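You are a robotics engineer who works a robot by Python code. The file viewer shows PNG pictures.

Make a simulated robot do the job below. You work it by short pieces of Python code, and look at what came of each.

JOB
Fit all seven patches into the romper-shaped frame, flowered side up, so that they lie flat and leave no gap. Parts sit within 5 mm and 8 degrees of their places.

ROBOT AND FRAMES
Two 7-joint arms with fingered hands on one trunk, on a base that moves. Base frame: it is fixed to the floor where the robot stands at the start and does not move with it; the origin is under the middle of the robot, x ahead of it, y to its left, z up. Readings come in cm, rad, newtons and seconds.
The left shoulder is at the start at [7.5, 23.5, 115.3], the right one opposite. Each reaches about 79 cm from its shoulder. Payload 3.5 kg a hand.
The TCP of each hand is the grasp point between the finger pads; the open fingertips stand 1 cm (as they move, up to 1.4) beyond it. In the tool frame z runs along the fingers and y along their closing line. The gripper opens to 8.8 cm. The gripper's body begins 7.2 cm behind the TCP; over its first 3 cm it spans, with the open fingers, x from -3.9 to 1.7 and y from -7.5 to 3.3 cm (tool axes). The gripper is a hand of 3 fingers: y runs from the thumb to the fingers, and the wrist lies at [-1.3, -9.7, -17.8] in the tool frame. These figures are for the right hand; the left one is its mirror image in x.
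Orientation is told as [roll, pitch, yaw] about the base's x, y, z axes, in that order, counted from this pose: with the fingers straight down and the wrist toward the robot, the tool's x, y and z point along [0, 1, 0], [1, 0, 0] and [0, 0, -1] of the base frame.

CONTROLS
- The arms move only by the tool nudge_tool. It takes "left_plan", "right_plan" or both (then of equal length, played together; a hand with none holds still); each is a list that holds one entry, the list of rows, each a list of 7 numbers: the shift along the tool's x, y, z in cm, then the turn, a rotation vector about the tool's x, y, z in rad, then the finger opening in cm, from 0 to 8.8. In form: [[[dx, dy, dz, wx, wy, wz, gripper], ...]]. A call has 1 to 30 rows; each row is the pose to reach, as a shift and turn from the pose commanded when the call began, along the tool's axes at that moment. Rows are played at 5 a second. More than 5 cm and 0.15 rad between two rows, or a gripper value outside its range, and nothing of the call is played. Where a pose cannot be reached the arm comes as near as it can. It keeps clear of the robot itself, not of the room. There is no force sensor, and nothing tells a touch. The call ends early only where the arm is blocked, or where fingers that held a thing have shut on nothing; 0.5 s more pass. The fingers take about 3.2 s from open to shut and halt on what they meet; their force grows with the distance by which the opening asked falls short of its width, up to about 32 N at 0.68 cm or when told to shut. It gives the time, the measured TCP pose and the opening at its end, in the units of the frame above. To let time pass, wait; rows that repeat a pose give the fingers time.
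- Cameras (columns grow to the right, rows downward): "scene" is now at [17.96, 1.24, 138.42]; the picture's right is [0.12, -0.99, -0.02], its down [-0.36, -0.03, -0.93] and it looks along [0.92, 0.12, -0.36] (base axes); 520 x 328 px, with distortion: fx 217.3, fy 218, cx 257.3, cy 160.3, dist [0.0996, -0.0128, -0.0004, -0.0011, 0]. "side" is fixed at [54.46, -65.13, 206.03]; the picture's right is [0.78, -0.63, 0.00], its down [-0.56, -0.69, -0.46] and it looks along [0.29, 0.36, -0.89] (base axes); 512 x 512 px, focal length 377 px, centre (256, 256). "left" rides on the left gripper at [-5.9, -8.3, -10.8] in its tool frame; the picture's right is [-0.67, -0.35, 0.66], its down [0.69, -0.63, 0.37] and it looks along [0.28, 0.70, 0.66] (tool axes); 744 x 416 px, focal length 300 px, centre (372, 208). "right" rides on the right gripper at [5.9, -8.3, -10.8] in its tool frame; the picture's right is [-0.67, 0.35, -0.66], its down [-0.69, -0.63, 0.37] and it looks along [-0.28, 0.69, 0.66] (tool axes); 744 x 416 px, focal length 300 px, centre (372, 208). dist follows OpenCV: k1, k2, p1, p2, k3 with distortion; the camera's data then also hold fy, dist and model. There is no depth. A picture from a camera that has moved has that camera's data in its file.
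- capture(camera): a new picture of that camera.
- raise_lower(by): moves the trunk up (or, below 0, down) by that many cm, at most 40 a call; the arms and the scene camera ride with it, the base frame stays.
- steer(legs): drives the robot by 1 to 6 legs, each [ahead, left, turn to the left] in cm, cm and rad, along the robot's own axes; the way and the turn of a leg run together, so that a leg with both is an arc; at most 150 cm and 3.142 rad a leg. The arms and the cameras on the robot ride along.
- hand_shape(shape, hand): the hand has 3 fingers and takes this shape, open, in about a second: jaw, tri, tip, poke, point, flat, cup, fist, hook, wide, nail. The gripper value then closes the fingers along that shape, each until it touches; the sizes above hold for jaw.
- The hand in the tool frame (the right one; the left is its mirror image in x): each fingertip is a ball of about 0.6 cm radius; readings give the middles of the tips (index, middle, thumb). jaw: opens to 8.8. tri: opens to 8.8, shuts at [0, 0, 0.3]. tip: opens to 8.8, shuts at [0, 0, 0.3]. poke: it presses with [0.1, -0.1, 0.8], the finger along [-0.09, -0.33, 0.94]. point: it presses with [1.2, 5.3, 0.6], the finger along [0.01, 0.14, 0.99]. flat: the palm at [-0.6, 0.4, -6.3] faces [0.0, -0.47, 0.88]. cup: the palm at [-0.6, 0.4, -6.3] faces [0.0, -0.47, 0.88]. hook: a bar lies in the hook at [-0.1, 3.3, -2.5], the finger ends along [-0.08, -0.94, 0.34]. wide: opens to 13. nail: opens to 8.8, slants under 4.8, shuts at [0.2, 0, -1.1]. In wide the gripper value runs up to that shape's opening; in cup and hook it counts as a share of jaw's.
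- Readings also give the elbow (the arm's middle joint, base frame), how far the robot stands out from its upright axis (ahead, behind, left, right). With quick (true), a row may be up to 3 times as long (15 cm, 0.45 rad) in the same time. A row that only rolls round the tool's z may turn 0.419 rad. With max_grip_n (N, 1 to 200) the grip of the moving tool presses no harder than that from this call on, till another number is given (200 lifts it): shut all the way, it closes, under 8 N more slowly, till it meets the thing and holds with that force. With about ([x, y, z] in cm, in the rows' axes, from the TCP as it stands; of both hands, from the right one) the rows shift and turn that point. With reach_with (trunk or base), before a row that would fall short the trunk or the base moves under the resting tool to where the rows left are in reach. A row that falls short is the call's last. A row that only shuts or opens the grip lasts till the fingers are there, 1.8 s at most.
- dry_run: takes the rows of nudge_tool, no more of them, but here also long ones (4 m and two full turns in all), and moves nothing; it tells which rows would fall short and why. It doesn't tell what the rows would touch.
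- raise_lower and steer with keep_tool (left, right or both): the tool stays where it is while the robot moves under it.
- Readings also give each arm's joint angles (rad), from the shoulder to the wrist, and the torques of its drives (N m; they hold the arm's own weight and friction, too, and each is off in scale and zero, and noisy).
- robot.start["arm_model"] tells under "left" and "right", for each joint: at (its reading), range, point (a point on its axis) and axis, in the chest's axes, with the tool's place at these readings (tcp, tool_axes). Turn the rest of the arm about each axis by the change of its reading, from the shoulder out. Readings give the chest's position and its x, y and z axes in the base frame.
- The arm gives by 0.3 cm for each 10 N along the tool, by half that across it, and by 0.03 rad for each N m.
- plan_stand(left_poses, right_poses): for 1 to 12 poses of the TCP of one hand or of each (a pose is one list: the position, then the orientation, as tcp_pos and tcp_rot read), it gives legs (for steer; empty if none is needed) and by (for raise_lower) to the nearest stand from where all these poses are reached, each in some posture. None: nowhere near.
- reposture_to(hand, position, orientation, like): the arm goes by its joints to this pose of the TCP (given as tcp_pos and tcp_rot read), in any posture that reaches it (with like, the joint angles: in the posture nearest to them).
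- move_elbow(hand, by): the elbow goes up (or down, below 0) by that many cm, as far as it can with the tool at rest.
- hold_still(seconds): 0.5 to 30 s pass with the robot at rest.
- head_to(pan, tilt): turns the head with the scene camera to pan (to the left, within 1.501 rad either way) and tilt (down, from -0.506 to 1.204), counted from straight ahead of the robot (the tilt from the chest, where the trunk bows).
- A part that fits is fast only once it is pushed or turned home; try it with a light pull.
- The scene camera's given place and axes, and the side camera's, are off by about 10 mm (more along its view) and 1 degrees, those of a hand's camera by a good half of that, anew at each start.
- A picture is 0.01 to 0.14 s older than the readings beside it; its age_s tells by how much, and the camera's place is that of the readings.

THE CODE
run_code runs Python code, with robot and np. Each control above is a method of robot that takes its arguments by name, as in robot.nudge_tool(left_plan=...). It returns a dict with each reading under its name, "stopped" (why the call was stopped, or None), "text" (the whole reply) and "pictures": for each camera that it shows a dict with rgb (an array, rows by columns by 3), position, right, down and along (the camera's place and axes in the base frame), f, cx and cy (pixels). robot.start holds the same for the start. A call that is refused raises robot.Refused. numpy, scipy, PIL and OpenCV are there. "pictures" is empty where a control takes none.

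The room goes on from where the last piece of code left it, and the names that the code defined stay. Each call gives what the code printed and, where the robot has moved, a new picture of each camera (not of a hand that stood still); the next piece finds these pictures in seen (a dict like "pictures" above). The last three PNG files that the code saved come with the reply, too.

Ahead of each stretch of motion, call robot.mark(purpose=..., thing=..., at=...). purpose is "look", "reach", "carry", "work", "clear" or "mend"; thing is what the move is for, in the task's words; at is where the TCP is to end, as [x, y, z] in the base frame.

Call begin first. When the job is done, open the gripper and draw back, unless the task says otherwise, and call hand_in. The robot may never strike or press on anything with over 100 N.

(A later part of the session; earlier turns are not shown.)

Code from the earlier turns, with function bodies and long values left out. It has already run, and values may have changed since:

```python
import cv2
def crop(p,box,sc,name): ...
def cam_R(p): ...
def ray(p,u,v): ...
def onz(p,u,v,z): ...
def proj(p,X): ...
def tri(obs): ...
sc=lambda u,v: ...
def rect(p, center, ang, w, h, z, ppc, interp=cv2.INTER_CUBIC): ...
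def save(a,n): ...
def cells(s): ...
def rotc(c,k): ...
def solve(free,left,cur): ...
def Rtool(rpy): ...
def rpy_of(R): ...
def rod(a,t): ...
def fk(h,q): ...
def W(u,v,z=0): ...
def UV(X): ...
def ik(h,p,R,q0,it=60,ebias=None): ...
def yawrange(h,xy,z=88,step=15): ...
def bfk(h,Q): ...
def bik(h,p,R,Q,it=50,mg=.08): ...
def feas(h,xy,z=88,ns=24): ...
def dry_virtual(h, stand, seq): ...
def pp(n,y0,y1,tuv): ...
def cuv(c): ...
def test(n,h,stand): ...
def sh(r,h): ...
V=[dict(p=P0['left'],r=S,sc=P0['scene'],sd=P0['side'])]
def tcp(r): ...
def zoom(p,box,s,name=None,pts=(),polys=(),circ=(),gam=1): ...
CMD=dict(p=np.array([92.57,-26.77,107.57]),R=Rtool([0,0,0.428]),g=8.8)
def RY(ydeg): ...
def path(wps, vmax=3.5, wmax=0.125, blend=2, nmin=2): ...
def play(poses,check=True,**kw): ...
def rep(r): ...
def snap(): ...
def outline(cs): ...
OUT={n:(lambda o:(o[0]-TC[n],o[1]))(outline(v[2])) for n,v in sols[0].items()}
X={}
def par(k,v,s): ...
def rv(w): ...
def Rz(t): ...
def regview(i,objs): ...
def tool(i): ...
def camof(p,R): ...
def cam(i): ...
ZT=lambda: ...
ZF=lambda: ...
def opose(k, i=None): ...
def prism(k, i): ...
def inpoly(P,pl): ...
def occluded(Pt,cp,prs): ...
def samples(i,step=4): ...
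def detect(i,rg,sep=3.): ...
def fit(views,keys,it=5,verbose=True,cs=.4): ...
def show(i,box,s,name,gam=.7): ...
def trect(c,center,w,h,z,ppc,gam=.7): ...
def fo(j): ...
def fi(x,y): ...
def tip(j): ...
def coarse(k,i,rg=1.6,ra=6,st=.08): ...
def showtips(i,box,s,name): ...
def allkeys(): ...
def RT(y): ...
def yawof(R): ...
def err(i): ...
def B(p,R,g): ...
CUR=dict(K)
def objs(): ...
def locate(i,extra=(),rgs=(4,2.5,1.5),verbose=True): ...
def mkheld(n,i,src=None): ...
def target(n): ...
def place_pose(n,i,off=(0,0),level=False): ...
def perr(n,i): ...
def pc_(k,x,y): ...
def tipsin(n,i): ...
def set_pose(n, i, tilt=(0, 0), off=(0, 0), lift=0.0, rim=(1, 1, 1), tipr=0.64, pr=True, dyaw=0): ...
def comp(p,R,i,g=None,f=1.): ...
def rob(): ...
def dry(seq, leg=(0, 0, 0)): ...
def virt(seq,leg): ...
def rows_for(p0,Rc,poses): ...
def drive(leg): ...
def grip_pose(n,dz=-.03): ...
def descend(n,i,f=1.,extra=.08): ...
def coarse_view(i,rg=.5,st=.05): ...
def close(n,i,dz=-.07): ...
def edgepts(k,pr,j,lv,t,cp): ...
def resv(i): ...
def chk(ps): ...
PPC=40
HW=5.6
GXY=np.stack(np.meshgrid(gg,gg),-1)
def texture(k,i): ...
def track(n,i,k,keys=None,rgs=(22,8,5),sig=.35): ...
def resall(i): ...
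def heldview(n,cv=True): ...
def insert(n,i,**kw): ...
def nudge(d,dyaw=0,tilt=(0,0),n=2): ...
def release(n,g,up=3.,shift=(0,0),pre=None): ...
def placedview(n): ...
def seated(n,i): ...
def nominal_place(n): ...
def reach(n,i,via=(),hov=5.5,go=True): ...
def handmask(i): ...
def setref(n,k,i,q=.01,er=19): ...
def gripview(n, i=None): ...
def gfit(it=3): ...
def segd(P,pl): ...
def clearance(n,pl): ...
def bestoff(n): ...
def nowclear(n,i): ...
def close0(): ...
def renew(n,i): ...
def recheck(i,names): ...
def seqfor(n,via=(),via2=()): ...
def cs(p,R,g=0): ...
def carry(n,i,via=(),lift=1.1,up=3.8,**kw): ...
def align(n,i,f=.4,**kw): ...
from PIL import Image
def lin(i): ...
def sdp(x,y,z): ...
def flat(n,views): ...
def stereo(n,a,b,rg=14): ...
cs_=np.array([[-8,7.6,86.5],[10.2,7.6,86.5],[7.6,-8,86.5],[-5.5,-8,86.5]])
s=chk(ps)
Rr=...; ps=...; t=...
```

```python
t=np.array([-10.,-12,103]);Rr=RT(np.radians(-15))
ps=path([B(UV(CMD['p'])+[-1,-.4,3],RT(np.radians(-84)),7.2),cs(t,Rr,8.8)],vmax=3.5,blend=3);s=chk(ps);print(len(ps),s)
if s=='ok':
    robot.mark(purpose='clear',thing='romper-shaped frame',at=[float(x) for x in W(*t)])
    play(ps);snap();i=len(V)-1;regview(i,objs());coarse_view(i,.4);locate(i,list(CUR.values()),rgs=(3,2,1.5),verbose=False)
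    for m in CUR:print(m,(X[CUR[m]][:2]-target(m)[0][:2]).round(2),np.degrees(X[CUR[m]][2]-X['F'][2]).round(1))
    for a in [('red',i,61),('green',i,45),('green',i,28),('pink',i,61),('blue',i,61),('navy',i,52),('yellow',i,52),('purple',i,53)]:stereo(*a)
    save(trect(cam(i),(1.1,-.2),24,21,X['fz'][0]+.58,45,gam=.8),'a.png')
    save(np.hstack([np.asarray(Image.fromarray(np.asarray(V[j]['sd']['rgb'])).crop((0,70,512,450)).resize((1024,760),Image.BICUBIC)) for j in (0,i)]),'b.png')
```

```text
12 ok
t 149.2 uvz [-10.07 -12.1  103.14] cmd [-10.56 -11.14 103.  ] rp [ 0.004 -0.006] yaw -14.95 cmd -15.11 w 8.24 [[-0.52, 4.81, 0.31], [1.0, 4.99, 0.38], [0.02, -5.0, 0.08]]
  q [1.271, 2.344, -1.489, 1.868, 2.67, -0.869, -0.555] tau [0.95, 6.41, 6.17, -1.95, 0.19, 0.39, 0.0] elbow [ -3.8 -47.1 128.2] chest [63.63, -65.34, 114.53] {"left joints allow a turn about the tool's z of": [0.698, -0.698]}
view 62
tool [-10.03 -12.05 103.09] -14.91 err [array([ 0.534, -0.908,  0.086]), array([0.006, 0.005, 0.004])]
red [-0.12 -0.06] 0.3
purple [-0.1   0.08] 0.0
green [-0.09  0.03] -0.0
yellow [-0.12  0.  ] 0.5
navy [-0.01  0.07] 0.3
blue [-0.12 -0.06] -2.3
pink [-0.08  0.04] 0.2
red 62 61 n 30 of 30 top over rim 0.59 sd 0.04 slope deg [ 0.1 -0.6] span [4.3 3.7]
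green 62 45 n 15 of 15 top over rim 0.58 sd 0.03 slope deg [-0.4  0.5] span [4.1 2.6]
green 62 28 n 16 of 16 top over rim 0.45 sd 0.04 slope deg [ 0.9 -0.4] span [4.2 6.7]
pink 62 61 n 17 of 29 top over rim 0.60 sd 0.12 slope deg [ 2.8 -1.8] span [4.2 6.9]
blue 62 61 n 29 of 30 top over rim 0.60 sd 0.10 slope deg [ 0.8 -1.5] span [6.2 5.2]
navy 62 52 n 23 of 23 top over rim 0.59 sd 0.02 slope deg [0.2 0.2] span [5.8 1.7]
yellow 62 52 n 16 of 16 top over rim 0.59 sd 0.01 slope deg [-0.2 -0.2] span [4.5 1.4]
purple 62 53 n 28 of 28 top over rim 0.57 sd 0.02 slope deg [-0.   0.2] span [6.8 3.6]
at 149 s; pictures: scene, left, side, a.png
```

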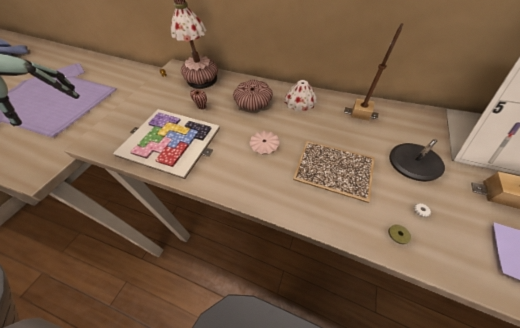

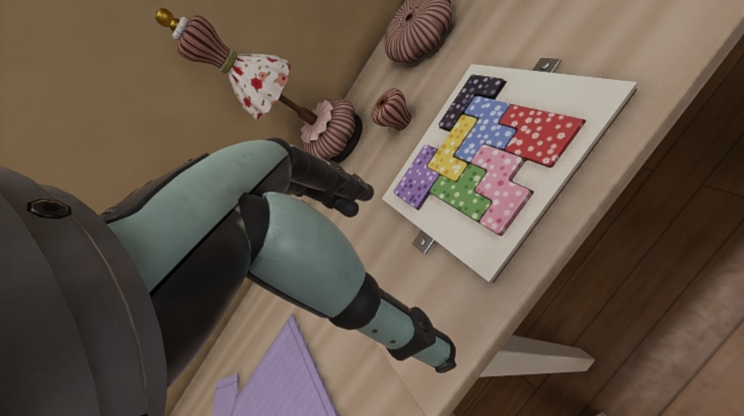

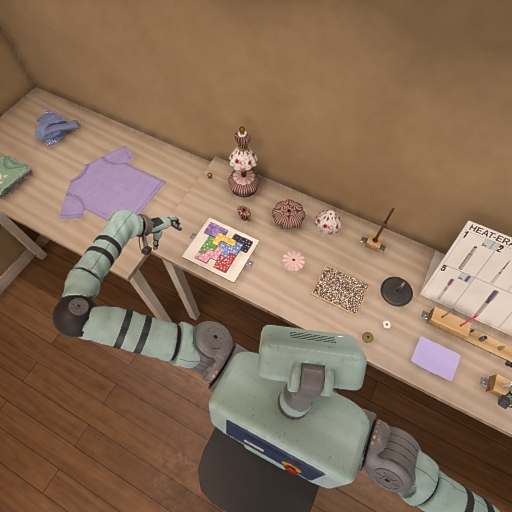

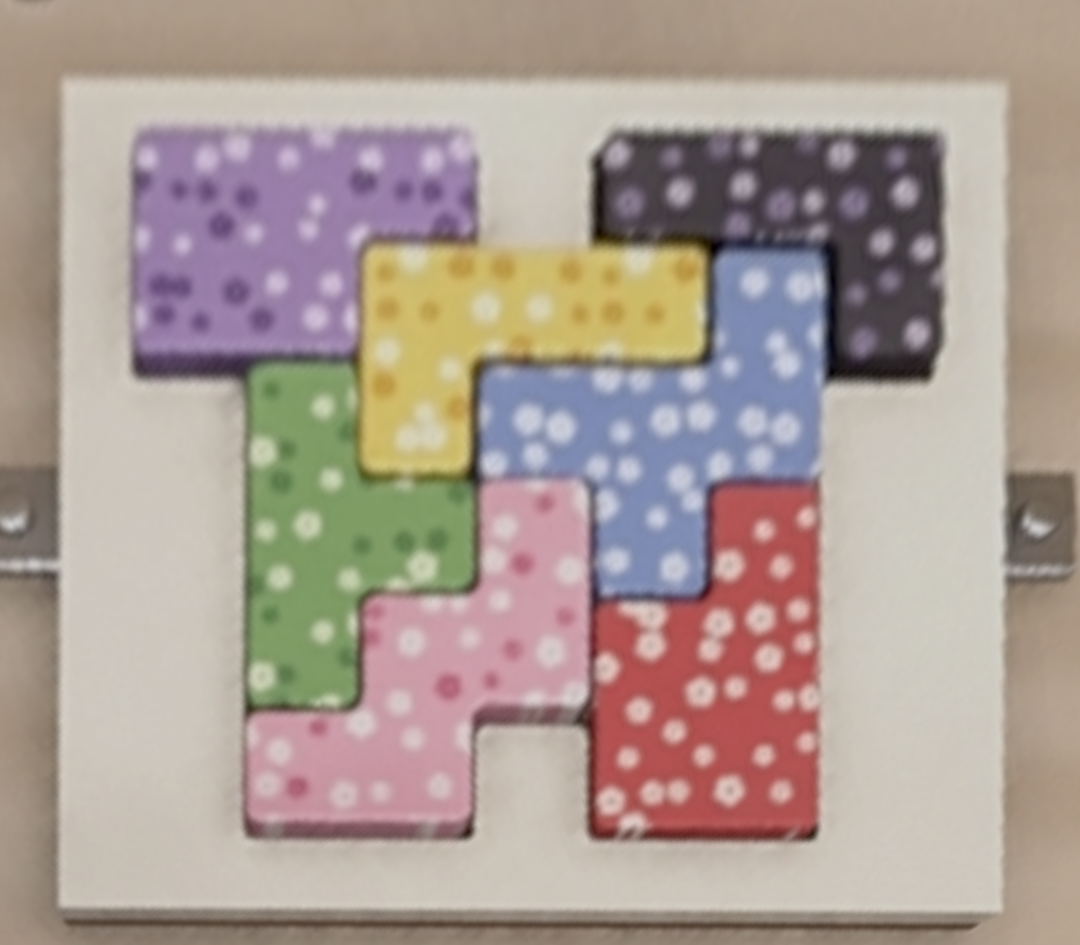

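```python
for a in [('pink',62,45),('pink',62,28),('blue',62,45)]:stereo(*a)
for j,nm in ((0,'s0.png'),(62,'s1.png')):Image.fromarray(np.asarray(V[j]['sd']['rgb'])).crop((0,70,512,450)).resize((1024,760),Image.BICUBIC).save(nm)
```

```text
pink 62 45 n 8 of 8 top over rim 0.51 sd 0.02 slope deg [ 1.5 -0.9] span [1.7 1.8]
pink 62 28 n 27 of 27 top over rim 0.55 sd 0.02 slope deg [ 0.7 -0.6] span [6.3 6.6]
blue 62 45 n 30 of 30 top over rim 0.57 sd 0.03 slope deg [ 0.1 -0.6] span [7.1 6.5]
at 149 s; pictures: s0.png, s1.png
```

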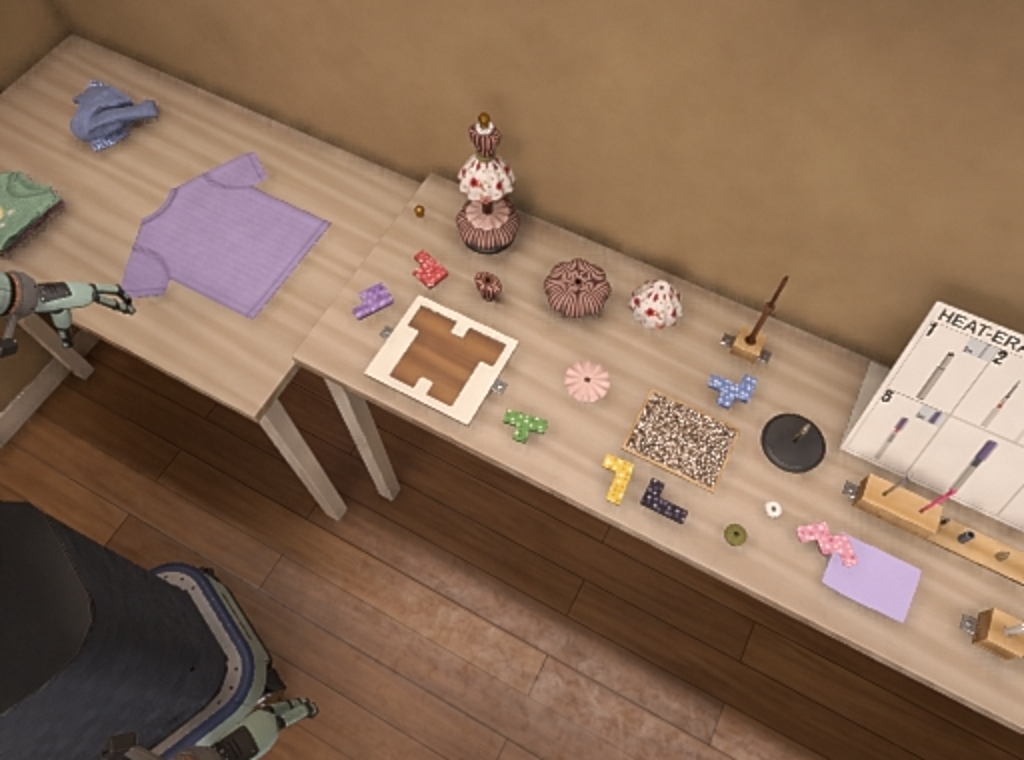

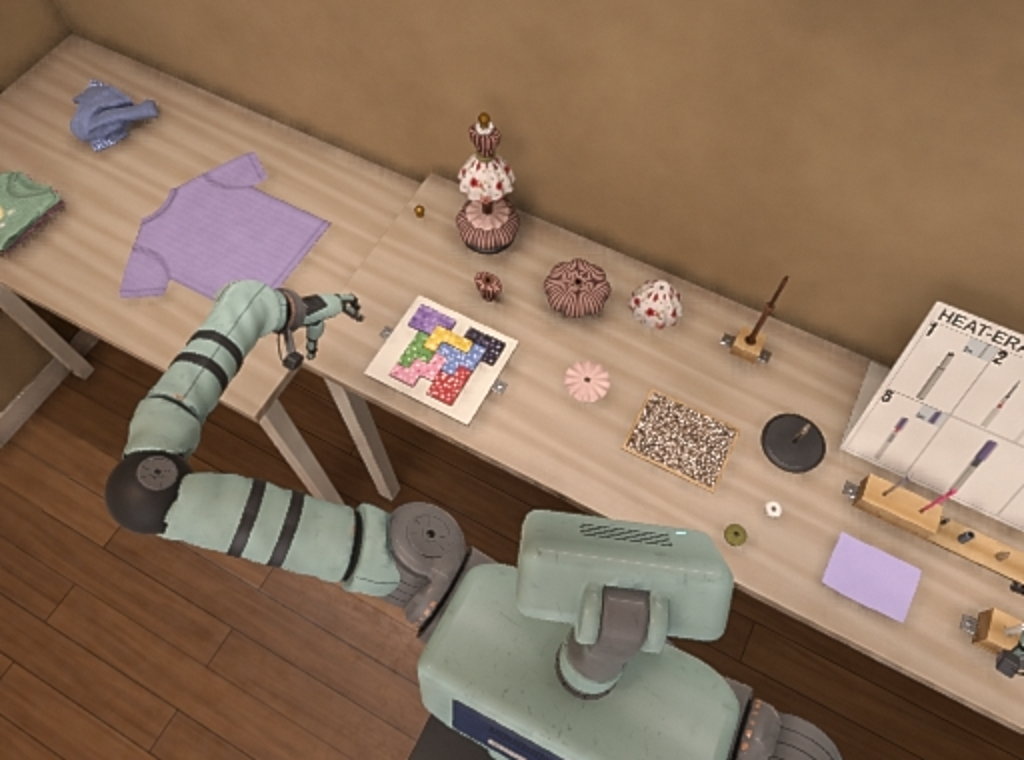

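Request:
hand_in()

```text
Handed in.
```

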